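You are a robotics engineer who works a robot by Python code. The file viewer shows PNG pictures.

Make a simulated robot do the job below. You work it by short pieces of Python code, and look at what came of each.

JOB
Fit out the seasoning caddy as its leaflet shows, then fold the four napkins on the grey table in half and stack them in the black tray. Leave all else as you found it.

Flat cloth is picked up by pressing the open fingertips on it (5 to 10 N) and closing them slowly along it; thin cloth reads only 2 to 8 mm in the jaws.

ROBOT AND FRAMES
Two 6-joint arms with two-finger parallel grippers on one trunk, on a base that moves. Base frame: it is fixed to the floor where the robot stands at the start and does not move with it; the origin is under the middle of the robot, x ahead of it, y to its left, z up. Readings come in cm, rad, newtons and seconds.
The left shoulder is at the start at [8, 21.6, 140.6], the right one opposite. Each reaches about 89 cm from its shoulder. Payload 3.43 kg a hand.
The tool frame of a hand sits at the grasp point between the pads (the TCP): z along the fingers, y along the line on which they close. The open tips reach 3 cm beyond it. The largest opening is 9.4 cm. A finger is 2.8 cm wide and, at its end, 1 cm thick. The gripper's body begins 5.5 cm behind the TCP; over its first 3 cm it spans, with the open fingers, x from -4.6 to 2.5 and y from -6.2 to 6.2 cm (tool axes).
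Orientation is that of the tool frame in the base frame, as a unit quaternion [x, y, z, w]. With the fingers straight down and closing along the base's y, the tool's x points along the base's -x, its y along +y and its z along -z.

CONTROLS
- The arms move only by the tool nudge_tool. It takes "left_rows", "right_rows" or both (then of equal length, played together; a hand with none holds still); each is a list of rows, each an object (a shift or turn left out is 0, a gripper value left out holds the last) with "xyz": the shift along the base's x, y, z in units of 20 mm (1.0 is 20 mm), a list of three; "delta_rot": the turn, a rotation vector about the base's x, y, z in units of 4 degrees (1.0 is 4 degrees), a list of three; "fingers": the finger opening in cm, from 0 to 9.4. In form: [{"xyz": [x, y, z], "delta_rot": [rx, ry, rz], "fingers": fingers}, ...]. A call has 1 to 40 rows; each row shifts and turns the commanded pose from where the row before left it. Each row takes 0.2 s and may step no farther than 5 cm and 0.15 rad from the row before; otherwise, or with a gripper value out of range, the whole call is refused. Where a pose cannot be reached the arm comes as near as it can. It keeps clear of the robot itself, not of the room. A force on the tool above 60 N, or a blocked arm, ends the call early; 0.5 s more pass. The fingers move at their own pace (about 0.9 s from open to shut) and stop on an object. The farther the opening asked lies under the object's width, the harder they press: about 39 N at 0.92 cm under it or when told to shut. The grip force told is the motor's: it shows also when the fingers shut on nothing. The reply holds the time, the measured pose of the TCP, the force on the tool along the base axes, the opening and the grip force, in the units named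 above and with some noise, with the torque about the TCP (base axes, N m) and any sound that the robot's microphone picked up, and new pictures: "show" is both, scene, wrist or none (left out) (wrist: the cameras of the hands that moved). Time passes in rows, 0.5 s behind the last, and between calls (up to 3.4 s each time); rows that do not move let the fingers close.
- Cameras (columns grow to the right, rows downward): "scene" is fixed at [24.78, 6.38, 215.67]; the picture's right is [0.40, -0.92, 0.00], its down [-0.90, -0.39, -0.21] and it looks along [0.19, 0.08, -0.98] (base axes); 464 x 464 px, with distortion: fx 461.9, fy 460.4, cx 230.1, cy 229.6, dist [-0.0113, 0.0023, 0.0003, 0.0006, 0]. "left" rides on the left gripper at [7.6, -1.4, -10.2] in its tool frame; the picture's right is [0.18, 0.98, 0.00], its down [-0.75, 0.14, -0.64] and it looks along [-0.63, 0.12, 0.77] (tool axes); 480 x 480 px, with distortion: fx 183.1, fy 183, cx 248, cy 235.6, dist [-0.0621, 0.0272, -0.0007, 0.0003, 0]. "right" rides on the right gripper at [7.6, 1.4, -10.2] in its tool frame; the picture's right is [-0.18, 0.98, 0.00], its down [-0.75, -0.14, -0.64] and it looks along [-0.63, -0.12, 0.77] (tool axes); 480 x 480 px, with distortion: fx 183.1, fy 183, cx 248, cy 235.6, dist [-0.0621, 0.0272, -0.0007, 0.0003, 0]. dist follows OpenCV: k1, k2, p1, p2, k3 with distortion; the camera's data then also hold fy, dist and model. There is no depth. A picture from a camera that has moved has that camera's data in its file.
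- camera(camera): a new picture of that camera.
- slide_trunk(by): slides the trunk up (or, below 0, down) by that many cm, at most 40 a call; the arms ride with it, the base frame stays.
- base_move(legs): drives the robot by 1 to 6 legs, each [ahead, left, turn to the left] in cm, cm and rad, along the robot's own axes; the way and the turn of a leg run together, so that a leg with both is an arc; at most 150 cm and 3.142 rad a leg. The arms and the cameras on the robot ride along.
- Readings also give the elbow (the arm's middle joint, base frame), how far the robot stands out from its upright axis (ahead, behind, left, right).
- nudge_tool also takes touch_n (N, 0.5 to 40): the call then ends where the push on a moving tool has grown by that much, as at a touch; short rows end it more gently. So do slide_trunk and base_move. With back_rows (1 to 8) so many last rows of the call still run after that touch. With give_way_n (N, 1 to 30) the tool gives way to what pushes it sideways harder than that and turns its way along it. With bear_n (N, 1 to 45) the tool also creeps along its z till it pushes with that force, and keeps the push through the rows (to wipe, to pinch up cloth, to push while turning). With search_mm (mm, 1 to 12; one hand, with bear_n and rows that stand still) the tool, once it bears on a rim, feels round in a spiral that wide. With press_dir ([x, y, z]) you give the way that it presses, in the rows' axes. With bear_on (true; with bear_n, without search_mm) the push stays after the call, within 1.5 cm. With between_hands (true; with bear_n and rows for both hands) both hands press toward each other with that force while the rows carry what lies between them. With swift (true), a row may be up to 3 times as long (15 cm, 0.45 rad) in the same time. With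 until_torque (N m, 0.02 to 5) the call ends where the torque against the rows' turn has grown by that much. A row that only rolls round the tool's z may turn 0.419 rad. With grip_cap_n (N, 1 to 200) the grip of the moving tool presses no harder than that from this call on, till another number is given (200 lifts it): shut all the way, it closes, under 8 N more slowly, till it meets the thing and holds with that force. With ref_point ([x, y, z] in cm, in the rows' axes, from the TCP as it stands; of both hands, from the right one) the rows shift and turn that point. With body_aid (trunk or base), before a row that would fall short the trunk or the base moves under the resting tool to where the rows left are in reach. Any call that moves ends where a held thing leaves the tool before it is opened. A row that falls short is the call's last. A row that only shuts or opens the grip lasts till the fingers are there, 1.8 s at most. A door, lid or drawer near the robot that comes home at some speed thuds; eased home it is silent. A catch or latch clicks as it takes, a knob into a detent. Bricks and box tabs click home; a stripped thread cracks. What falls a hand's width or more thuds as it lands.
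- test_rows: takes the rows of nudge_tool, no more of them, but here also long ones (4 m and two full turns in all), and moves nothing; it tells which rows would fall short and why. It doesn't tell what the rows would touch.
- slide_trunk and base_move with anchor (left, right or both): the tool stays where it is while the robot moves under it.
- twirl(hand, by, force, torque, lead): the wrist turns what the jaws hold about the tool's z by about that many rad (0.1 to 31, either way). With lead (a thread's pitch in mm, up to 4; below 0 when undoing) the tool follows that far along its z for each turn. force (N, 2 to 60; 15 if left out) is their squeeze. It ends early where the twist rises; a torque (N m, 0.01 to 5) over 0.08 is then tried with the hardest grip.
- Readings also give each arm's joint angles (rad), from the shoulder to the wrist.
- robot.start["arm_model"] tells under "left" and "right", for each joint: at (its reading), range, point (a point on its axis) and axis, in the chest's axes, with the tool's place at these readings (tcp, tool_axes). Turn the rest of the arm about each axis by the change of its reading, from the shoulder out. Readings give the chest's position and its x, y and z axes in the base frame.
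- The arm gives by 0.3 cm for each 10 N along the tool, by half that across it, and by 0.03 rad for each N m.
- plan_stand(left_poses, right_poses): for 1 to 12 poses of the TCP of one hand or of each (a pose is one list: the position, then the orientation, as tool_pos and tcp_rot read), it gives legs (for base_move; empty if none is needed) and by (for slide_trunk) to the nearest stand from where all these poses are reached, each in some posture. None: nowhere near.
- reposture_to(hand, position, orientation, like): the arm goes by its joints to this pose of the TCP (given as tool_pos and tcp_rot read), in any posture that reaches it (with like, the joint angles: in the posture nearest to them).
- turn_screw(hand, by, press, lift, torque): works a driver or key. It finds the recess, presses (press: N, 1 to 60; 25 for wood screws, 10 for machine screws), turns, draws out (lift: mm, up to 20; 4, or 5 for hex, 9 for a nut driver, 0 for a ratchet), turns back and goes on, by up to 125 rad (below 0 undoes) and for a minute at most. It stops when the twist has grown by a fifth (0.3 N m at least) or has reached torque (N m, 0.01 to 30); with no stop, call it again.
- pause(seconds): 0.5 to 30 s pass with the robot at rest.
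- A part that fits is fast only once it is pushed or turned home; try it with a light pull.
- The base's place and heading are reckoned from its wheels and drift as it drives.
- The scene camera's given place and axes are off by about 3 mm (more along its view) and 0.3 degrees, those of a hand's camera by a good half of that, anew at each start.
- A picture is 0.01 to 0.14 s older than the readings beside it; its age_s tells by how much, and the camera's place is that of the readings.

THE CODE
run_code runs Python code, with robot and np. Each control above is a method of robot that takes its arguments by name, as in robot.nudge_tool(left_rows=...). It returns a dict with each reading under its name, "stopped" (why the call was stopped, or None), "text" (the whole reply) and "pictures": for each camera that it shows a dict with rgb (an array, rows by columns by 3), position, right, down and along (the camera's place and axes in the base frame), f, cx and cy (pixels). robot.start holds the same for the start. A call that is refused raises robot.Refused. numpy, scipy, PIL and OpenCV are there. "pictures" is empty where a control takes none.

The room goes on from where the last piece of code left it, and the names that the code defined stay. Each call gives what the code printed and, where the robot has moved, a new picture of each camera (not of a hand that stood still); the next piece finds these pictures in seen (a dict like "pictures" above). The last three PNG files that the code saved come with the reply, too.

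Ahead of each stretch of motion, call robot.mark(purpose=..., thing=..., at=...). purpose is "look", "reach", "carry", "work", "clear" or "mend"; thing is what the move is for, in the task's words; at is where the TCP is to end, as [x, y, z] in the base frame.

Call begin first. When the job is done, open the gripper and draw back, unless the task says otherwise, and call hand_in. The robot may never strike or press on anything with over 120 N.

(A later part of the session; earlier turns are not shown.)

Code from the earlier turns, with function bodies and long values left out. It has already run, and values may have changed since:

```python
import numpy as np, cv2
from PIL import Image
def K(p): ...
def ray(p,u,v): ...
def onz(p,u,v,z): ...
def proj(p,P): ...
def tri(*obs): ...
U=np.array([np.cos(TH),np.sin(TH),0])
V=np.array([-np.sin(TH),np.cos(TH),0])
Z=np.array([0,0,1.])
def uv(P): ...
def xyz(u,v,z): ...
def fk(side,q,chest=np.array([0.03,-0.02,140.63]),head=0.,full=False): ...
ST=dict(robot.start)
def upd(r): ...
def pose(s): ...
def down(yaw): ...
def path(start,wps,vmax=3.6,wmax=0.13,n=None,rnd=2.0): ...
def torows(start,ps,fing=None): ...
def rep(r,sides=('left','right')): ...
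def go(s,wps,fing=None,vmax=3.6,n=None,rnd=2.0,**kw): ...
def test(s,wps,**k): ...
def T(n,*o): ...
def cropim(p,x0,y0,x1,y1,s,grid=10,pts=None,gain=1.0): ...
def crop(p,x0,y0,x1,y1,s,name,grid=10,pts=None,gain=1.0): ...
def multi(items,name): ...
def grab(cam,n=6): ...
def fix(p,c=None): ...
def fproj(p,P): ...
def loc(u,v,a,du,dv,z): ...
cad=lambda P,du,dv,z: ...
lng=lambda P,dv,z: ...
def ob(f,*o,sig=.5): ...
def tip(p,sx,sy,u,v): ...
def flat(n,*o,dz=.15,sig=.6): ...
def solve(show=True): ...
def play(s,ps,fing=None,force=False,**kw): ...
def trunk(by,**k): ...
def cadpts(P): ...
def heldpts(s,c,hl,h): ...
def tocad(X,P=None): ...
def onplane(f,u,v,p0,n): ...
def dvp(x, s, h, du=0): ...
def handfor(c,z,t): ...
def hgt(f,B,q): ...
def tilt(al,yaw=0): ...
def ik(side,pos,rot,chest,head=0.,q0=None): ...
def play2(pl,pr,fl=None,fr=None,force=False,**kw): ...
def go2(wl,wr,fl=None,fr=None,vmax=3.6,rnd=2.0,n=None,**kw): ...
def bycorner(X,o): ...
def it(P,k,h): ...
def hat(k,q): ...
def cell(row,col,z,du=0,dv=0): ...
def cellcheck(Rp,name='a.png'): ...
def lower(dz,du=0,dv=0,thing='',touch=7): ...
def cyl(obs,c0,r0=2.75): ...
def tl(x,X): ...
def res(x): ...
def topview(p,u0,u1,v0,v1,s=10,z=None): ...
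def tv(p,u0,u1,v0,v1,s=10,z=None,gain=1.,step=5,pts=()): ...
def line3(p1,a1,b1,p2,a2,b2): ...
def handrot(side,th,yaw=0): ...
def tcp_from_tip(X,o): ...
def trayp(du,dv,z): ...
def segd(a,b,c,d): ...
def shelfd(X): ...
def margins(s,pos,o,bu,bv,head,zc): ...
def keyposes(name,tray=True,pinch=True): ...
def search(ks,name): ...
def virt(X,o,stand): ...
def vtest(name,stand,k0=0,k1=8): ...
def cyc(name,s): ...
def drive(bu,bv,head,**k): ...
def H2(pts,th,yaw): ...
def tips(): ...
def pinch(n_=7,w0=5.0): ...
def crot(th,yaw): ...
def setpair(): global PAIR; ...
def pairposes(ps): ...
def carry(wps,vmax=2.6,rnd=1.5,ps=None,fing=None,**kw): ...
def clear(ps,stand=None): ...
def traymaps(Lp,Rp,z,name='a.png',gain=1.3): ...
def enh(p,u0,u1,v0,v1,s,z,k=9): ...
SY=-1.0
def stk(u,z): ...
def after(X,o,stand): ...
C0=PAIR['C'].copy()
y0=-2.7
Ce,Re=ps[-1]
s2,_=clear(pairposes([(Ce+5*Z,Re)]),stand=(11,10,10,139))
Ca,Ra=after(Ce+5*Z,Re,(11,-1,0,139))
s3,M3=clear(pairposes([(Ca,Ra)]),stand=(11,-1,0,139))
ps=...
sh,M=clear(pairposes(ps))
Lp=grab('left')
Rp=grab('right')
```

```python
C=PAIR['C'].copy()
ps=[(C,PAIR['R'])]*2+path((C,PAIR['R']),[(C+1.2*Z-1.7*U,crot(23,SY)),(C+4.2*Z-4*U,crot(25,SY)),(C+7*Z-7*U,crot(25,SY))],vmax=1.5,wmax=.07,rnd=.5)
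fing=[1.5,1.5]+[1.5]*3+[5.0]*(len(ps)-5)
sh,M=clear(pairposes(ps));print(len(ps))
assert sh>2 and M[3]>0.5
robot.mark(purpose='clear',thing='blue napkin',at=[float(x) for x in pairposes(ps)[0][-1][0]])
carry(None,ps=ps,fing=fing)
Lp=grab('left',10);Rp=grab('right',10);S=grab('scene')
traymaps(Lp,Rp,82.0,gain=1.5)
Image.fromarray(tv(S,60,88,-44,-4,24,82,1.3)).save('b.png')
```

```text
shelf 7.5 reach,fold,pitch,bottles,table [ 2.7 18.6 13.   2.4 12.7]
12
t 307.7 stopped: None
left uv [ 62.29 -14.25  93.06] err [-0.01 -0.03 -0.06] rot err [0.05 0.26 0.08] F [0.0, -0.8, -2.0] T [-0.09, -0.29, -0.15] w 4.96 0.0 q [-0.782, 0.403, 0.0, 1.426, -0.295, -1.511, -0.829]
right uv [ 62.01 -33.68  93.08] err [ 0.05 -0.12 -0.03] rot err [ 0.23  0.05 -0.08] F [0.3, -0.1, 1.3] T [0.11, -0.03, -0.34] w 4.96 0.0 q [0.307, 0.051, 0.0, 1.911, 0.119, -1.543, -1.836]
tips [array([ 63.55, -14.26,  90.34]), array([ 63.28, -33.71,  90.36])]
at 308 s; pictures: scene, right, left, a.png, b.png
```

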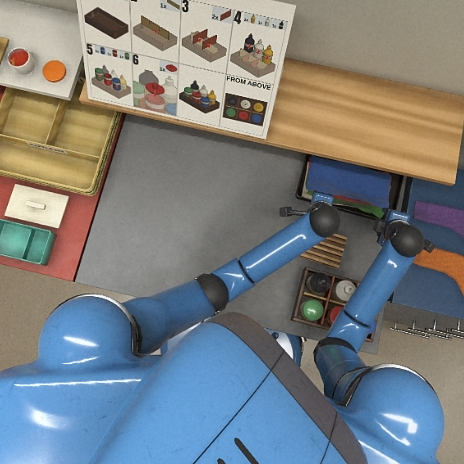

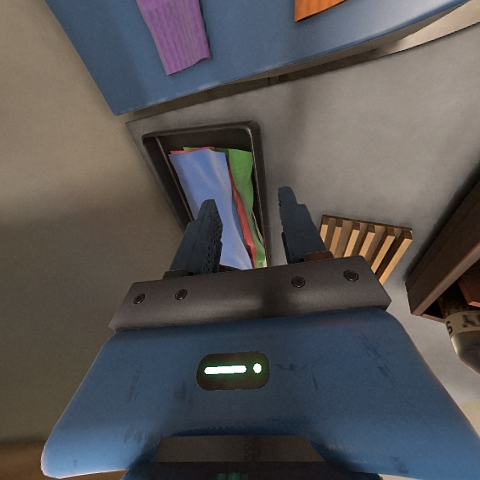

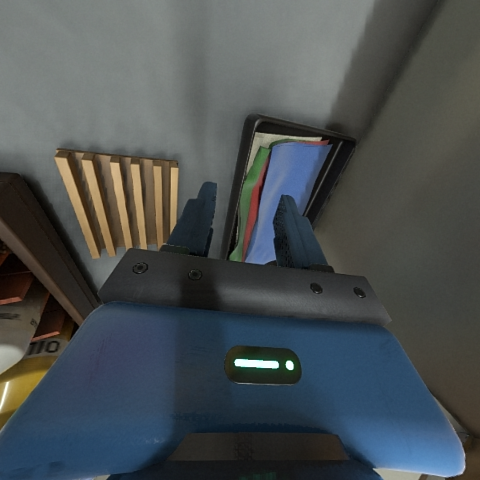

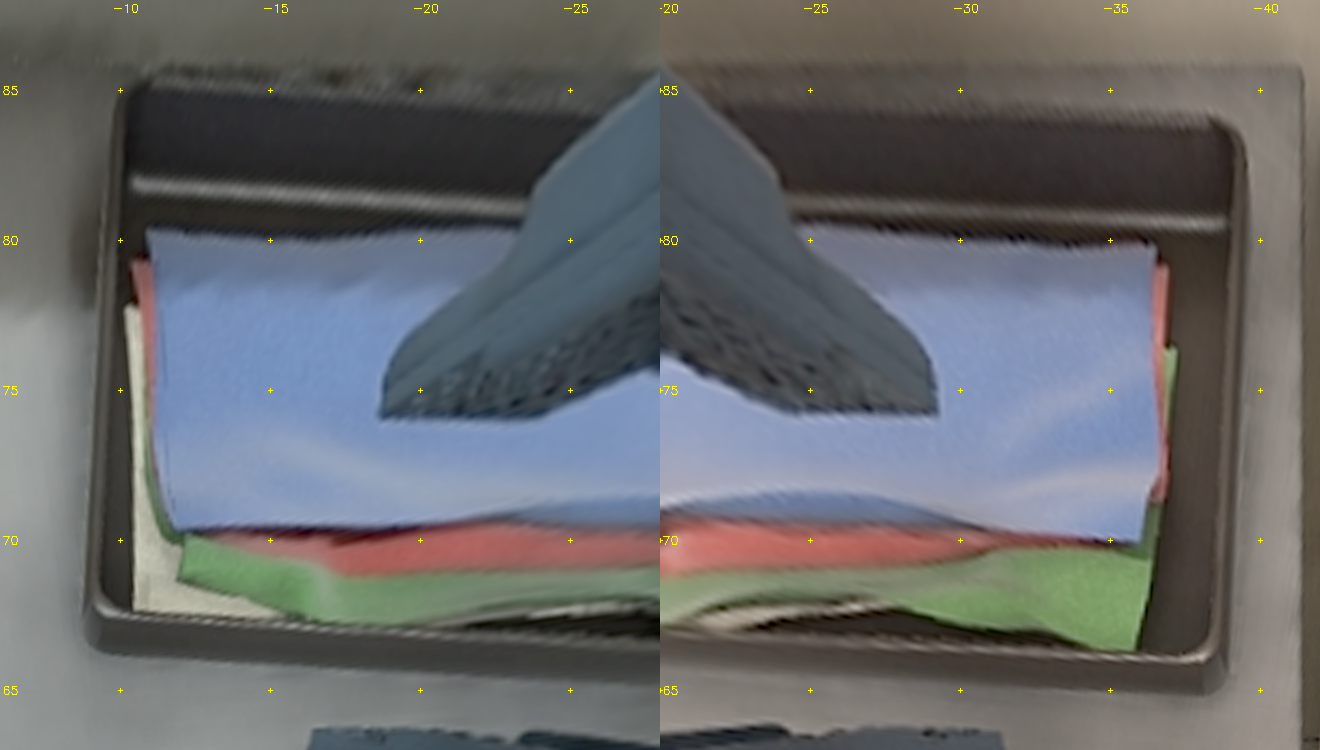

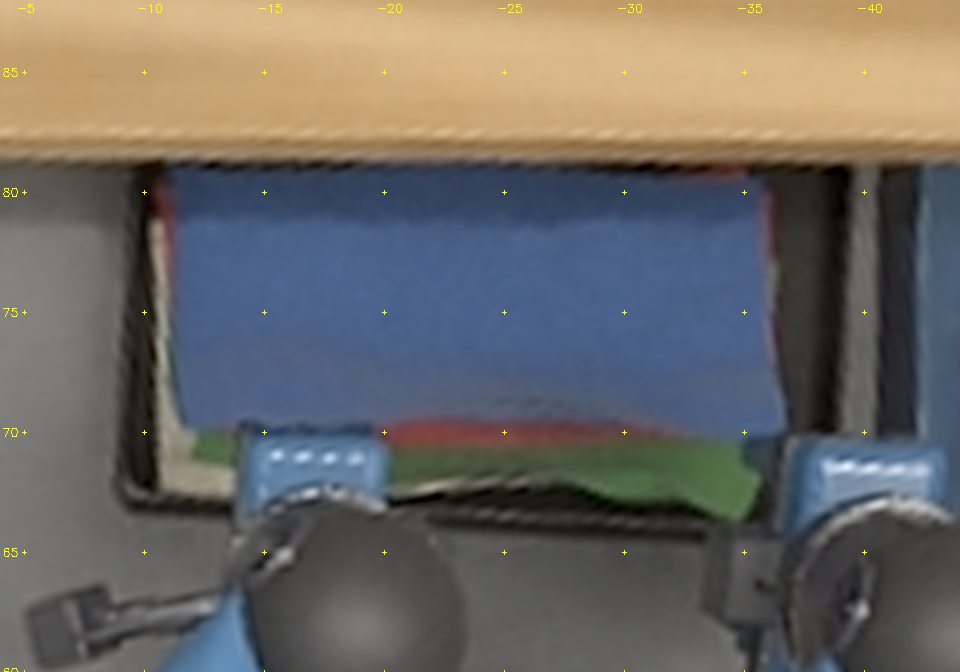

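```python
crop(Lp,220,105,365,275,6,'a.png',gain=1.5)
crop(Rp,135,110,280,280,6,'b.png',gain=1.5)
print(uv(Lp['position']),uv(Rp['position']),uv(S['position']))
S=grab('scene',16)
Image.fromarray(np.vstack([np.hstack([tv(p,64,76,-39,-8,20,z,1.5) for p in (Lp,Rp,S)]) for z in (82,83,84,85)])).save('c.png')
```

```text
[ 56.75  -6.44 101.77] [ 56.28 -41.22 101.71] [ 25.52   1.89 215.67]
at 308 s; pictures: a.png, b.png, c.png
```

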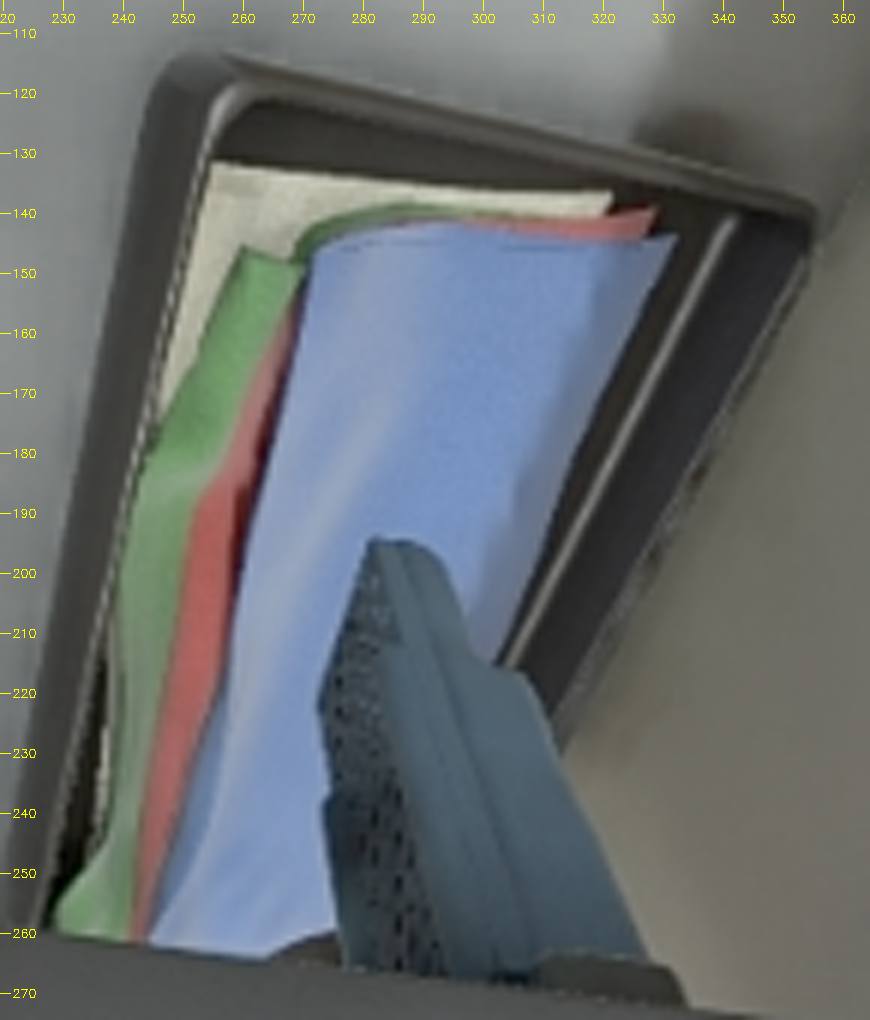

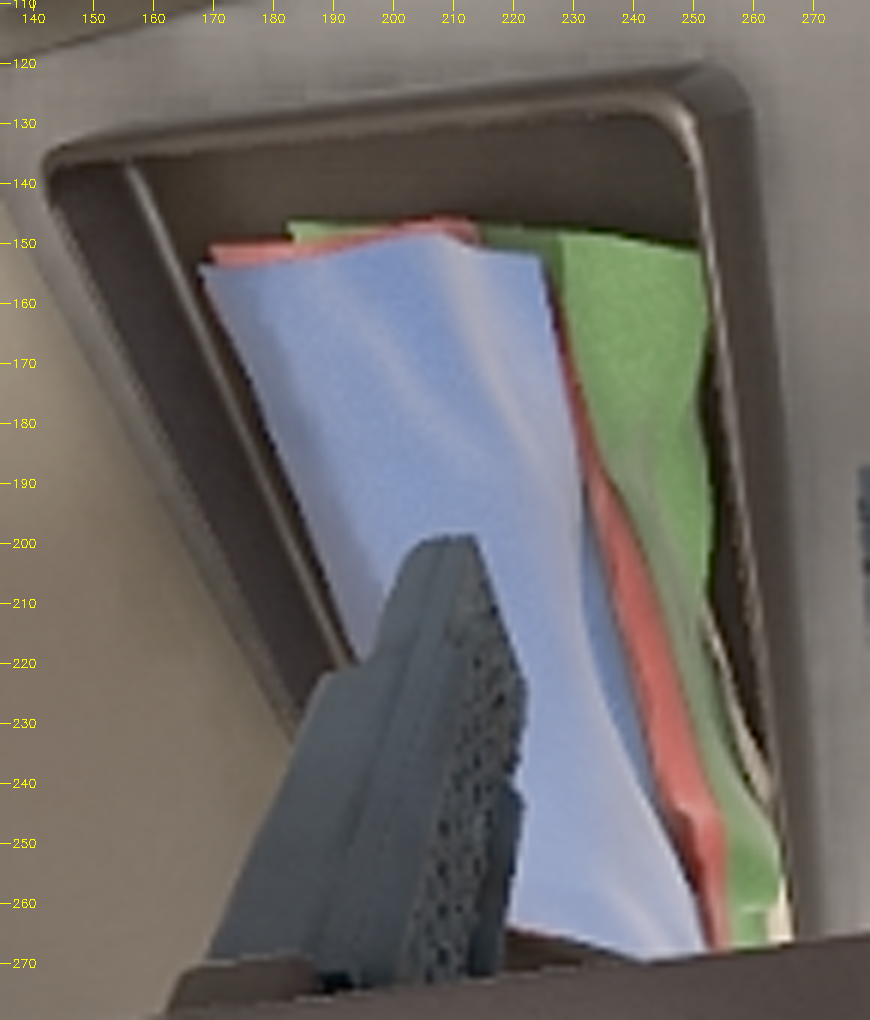

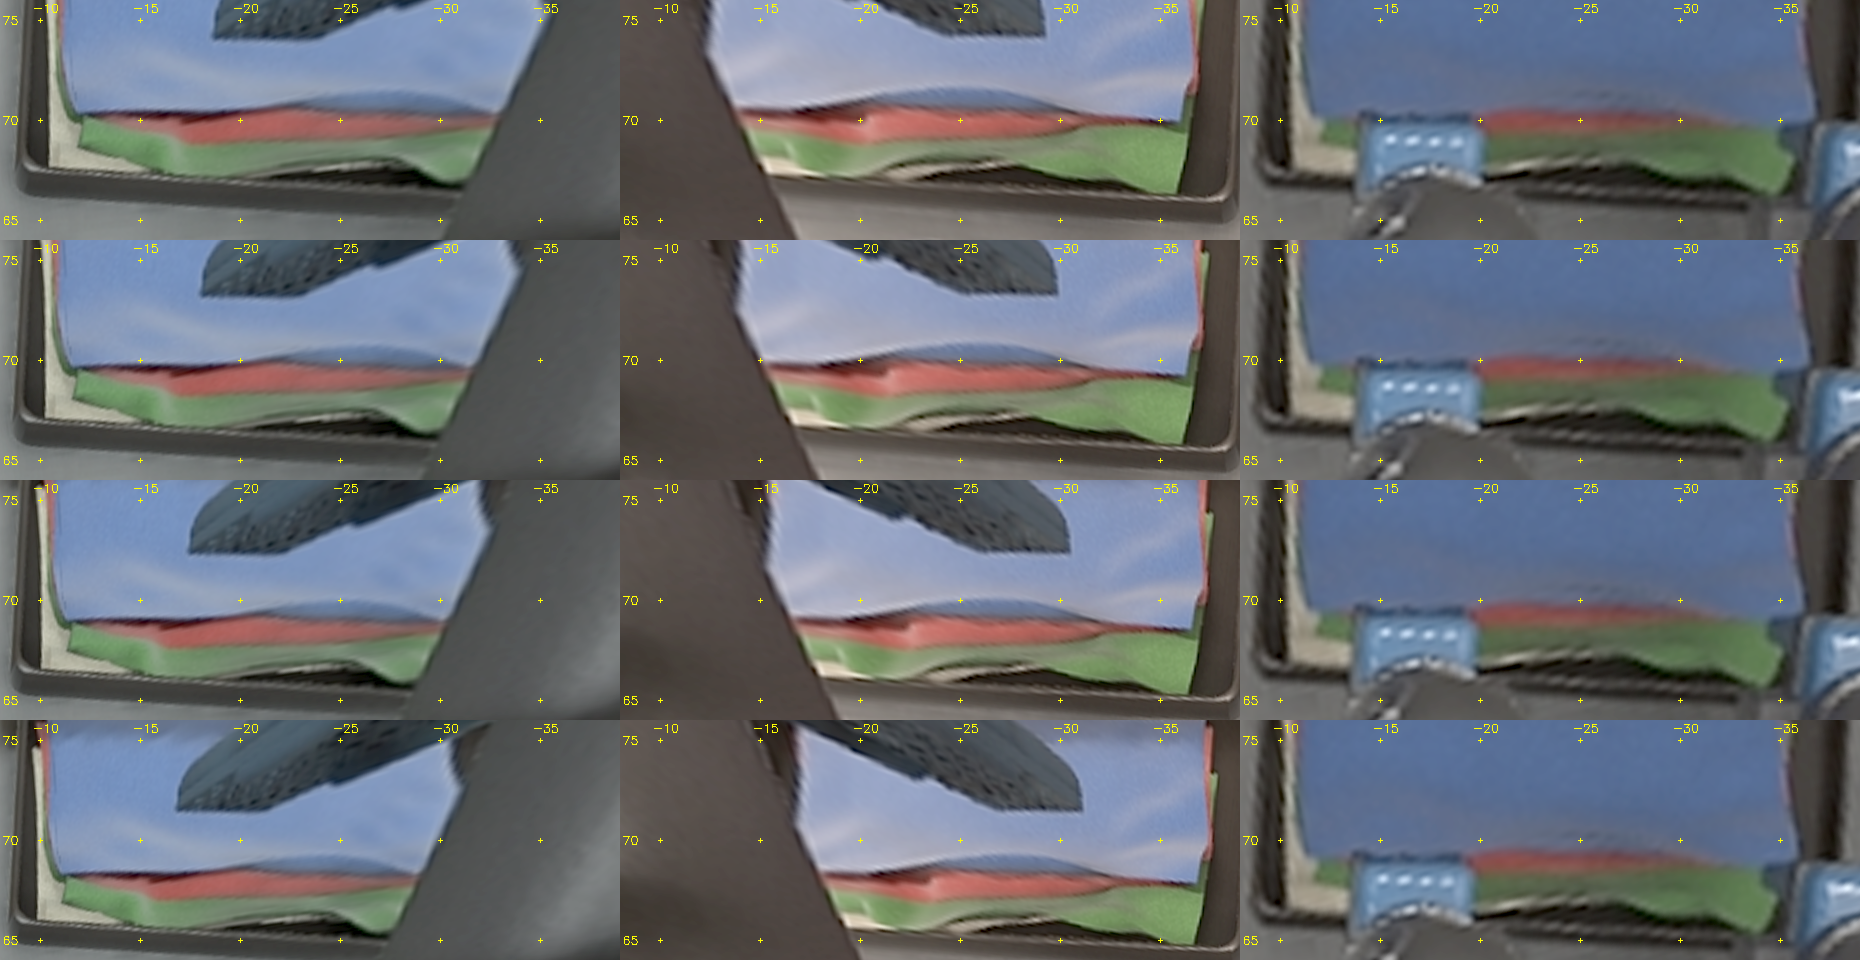

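```python
C=PAIR['C'].copy()
ps=path((C,PAIR['R']),[(C+5*Z-4*U,crot(32,SY)),(C+12*Z-7*U+2*V,crot(42,SY))],vmax=3.0,wmax=.1,rnd=1.5)
sh,M=clear(pairposes(ps));print(len(ps))
assert sh>3 and M[3]>2
robot.mark(purpose='clear',thing='napkin stack in the black tray',at=[float(x) for x in pairposes(ps)[0][-1][0]])
carry(None,ps=ps,fing=8.0)
Lp=grab('left',10);Rp=grab('right',10);S=grab('scene',12)
Image.fromarray(tv(S,22,92,-45,55,10,81,1.25)).save('a.png')
S0=robot.start['pictures']['scene']['rgb']
Image.fromarray(np.hstack([S0,S['rgb']]).astype(np.uint8)).resize((1624,812),Image.LANCZOS).save('b.png')
```

```text
shelf 8.1 reach,fold,pitch,bottles,table [11.8  3.5  8.6  6.  12.5]
8
t 309.8 stopped: None
left uv [ 54.54 -12.23 104.63] err [-0.02 -0.03  0.  ] rot err [0.05 0.12 0.19] F [0.8, -1.3, -1.5] T [0.27, -0.22, -0.16] w 7.99 0.0 q [-0.976, 0.218, 0.0, 1.974, -0.585, -1.695, -0.829]
right uv [ 54.18 -31.55 104.6 ] err [-0.04  0.   -0.02] rot err [-0.02 -0.04 -0.02] F [0.8, -0.6, 2.0] T [-0.17, -0.17, -0.4] w 7.99 0.1 q [0.38, -0.202, 0.0, 2.452, 0.234, -1.55, -1.854]
tips [array([ 56.54, -12.26, 102.4 ]), array([ 56.19, -31.61, 102.37])]
at 310 s; pictures: scene, right, left, a.png, b.png
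```

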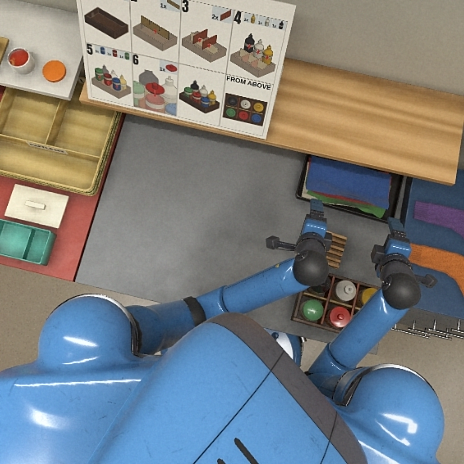

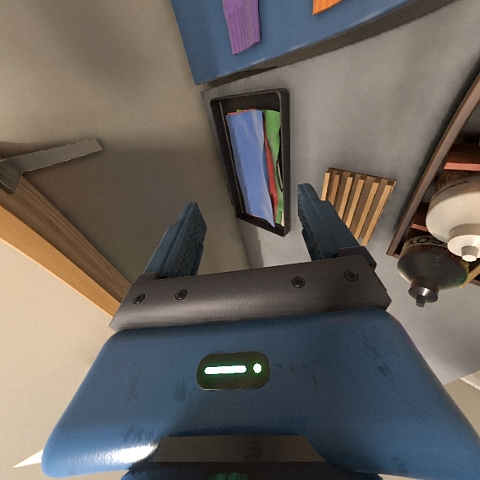

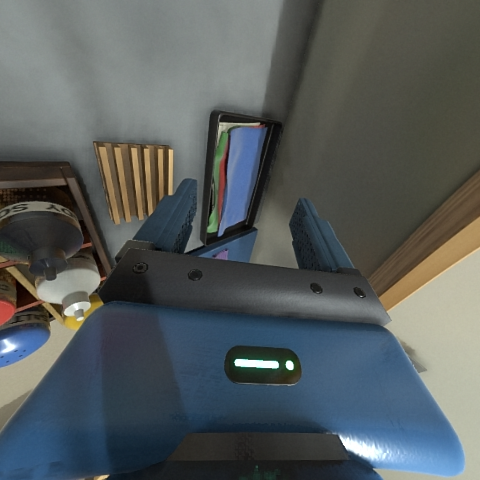

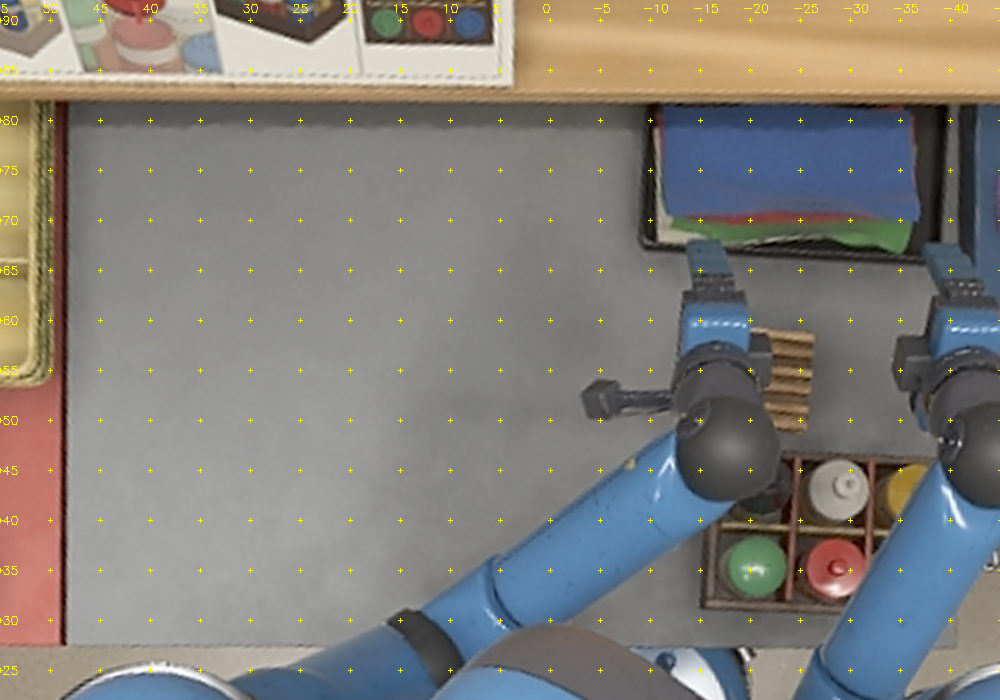

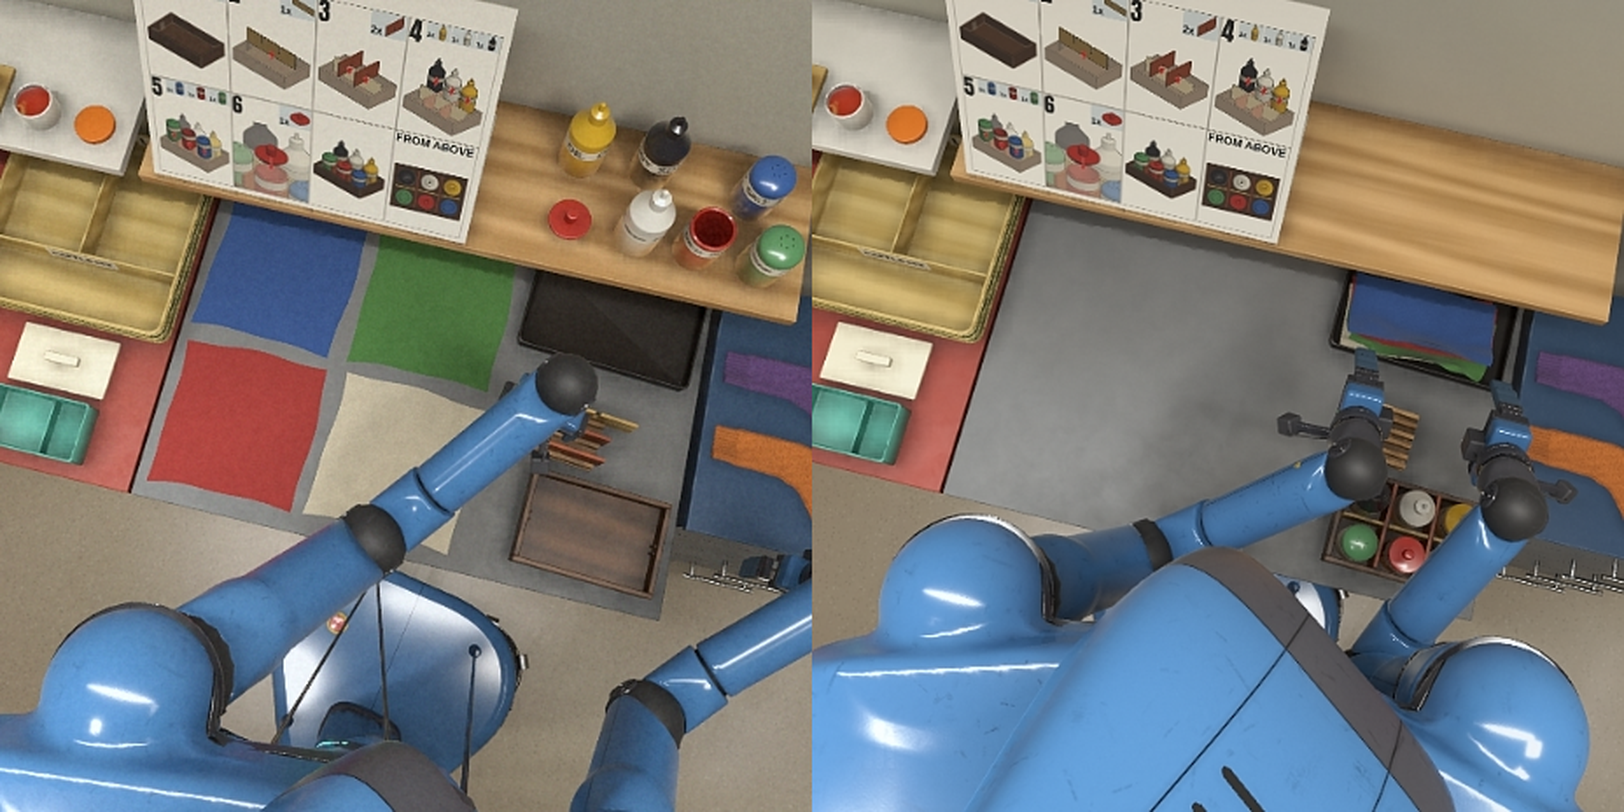

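Request:
hand_in()

```text
Handed in.
```

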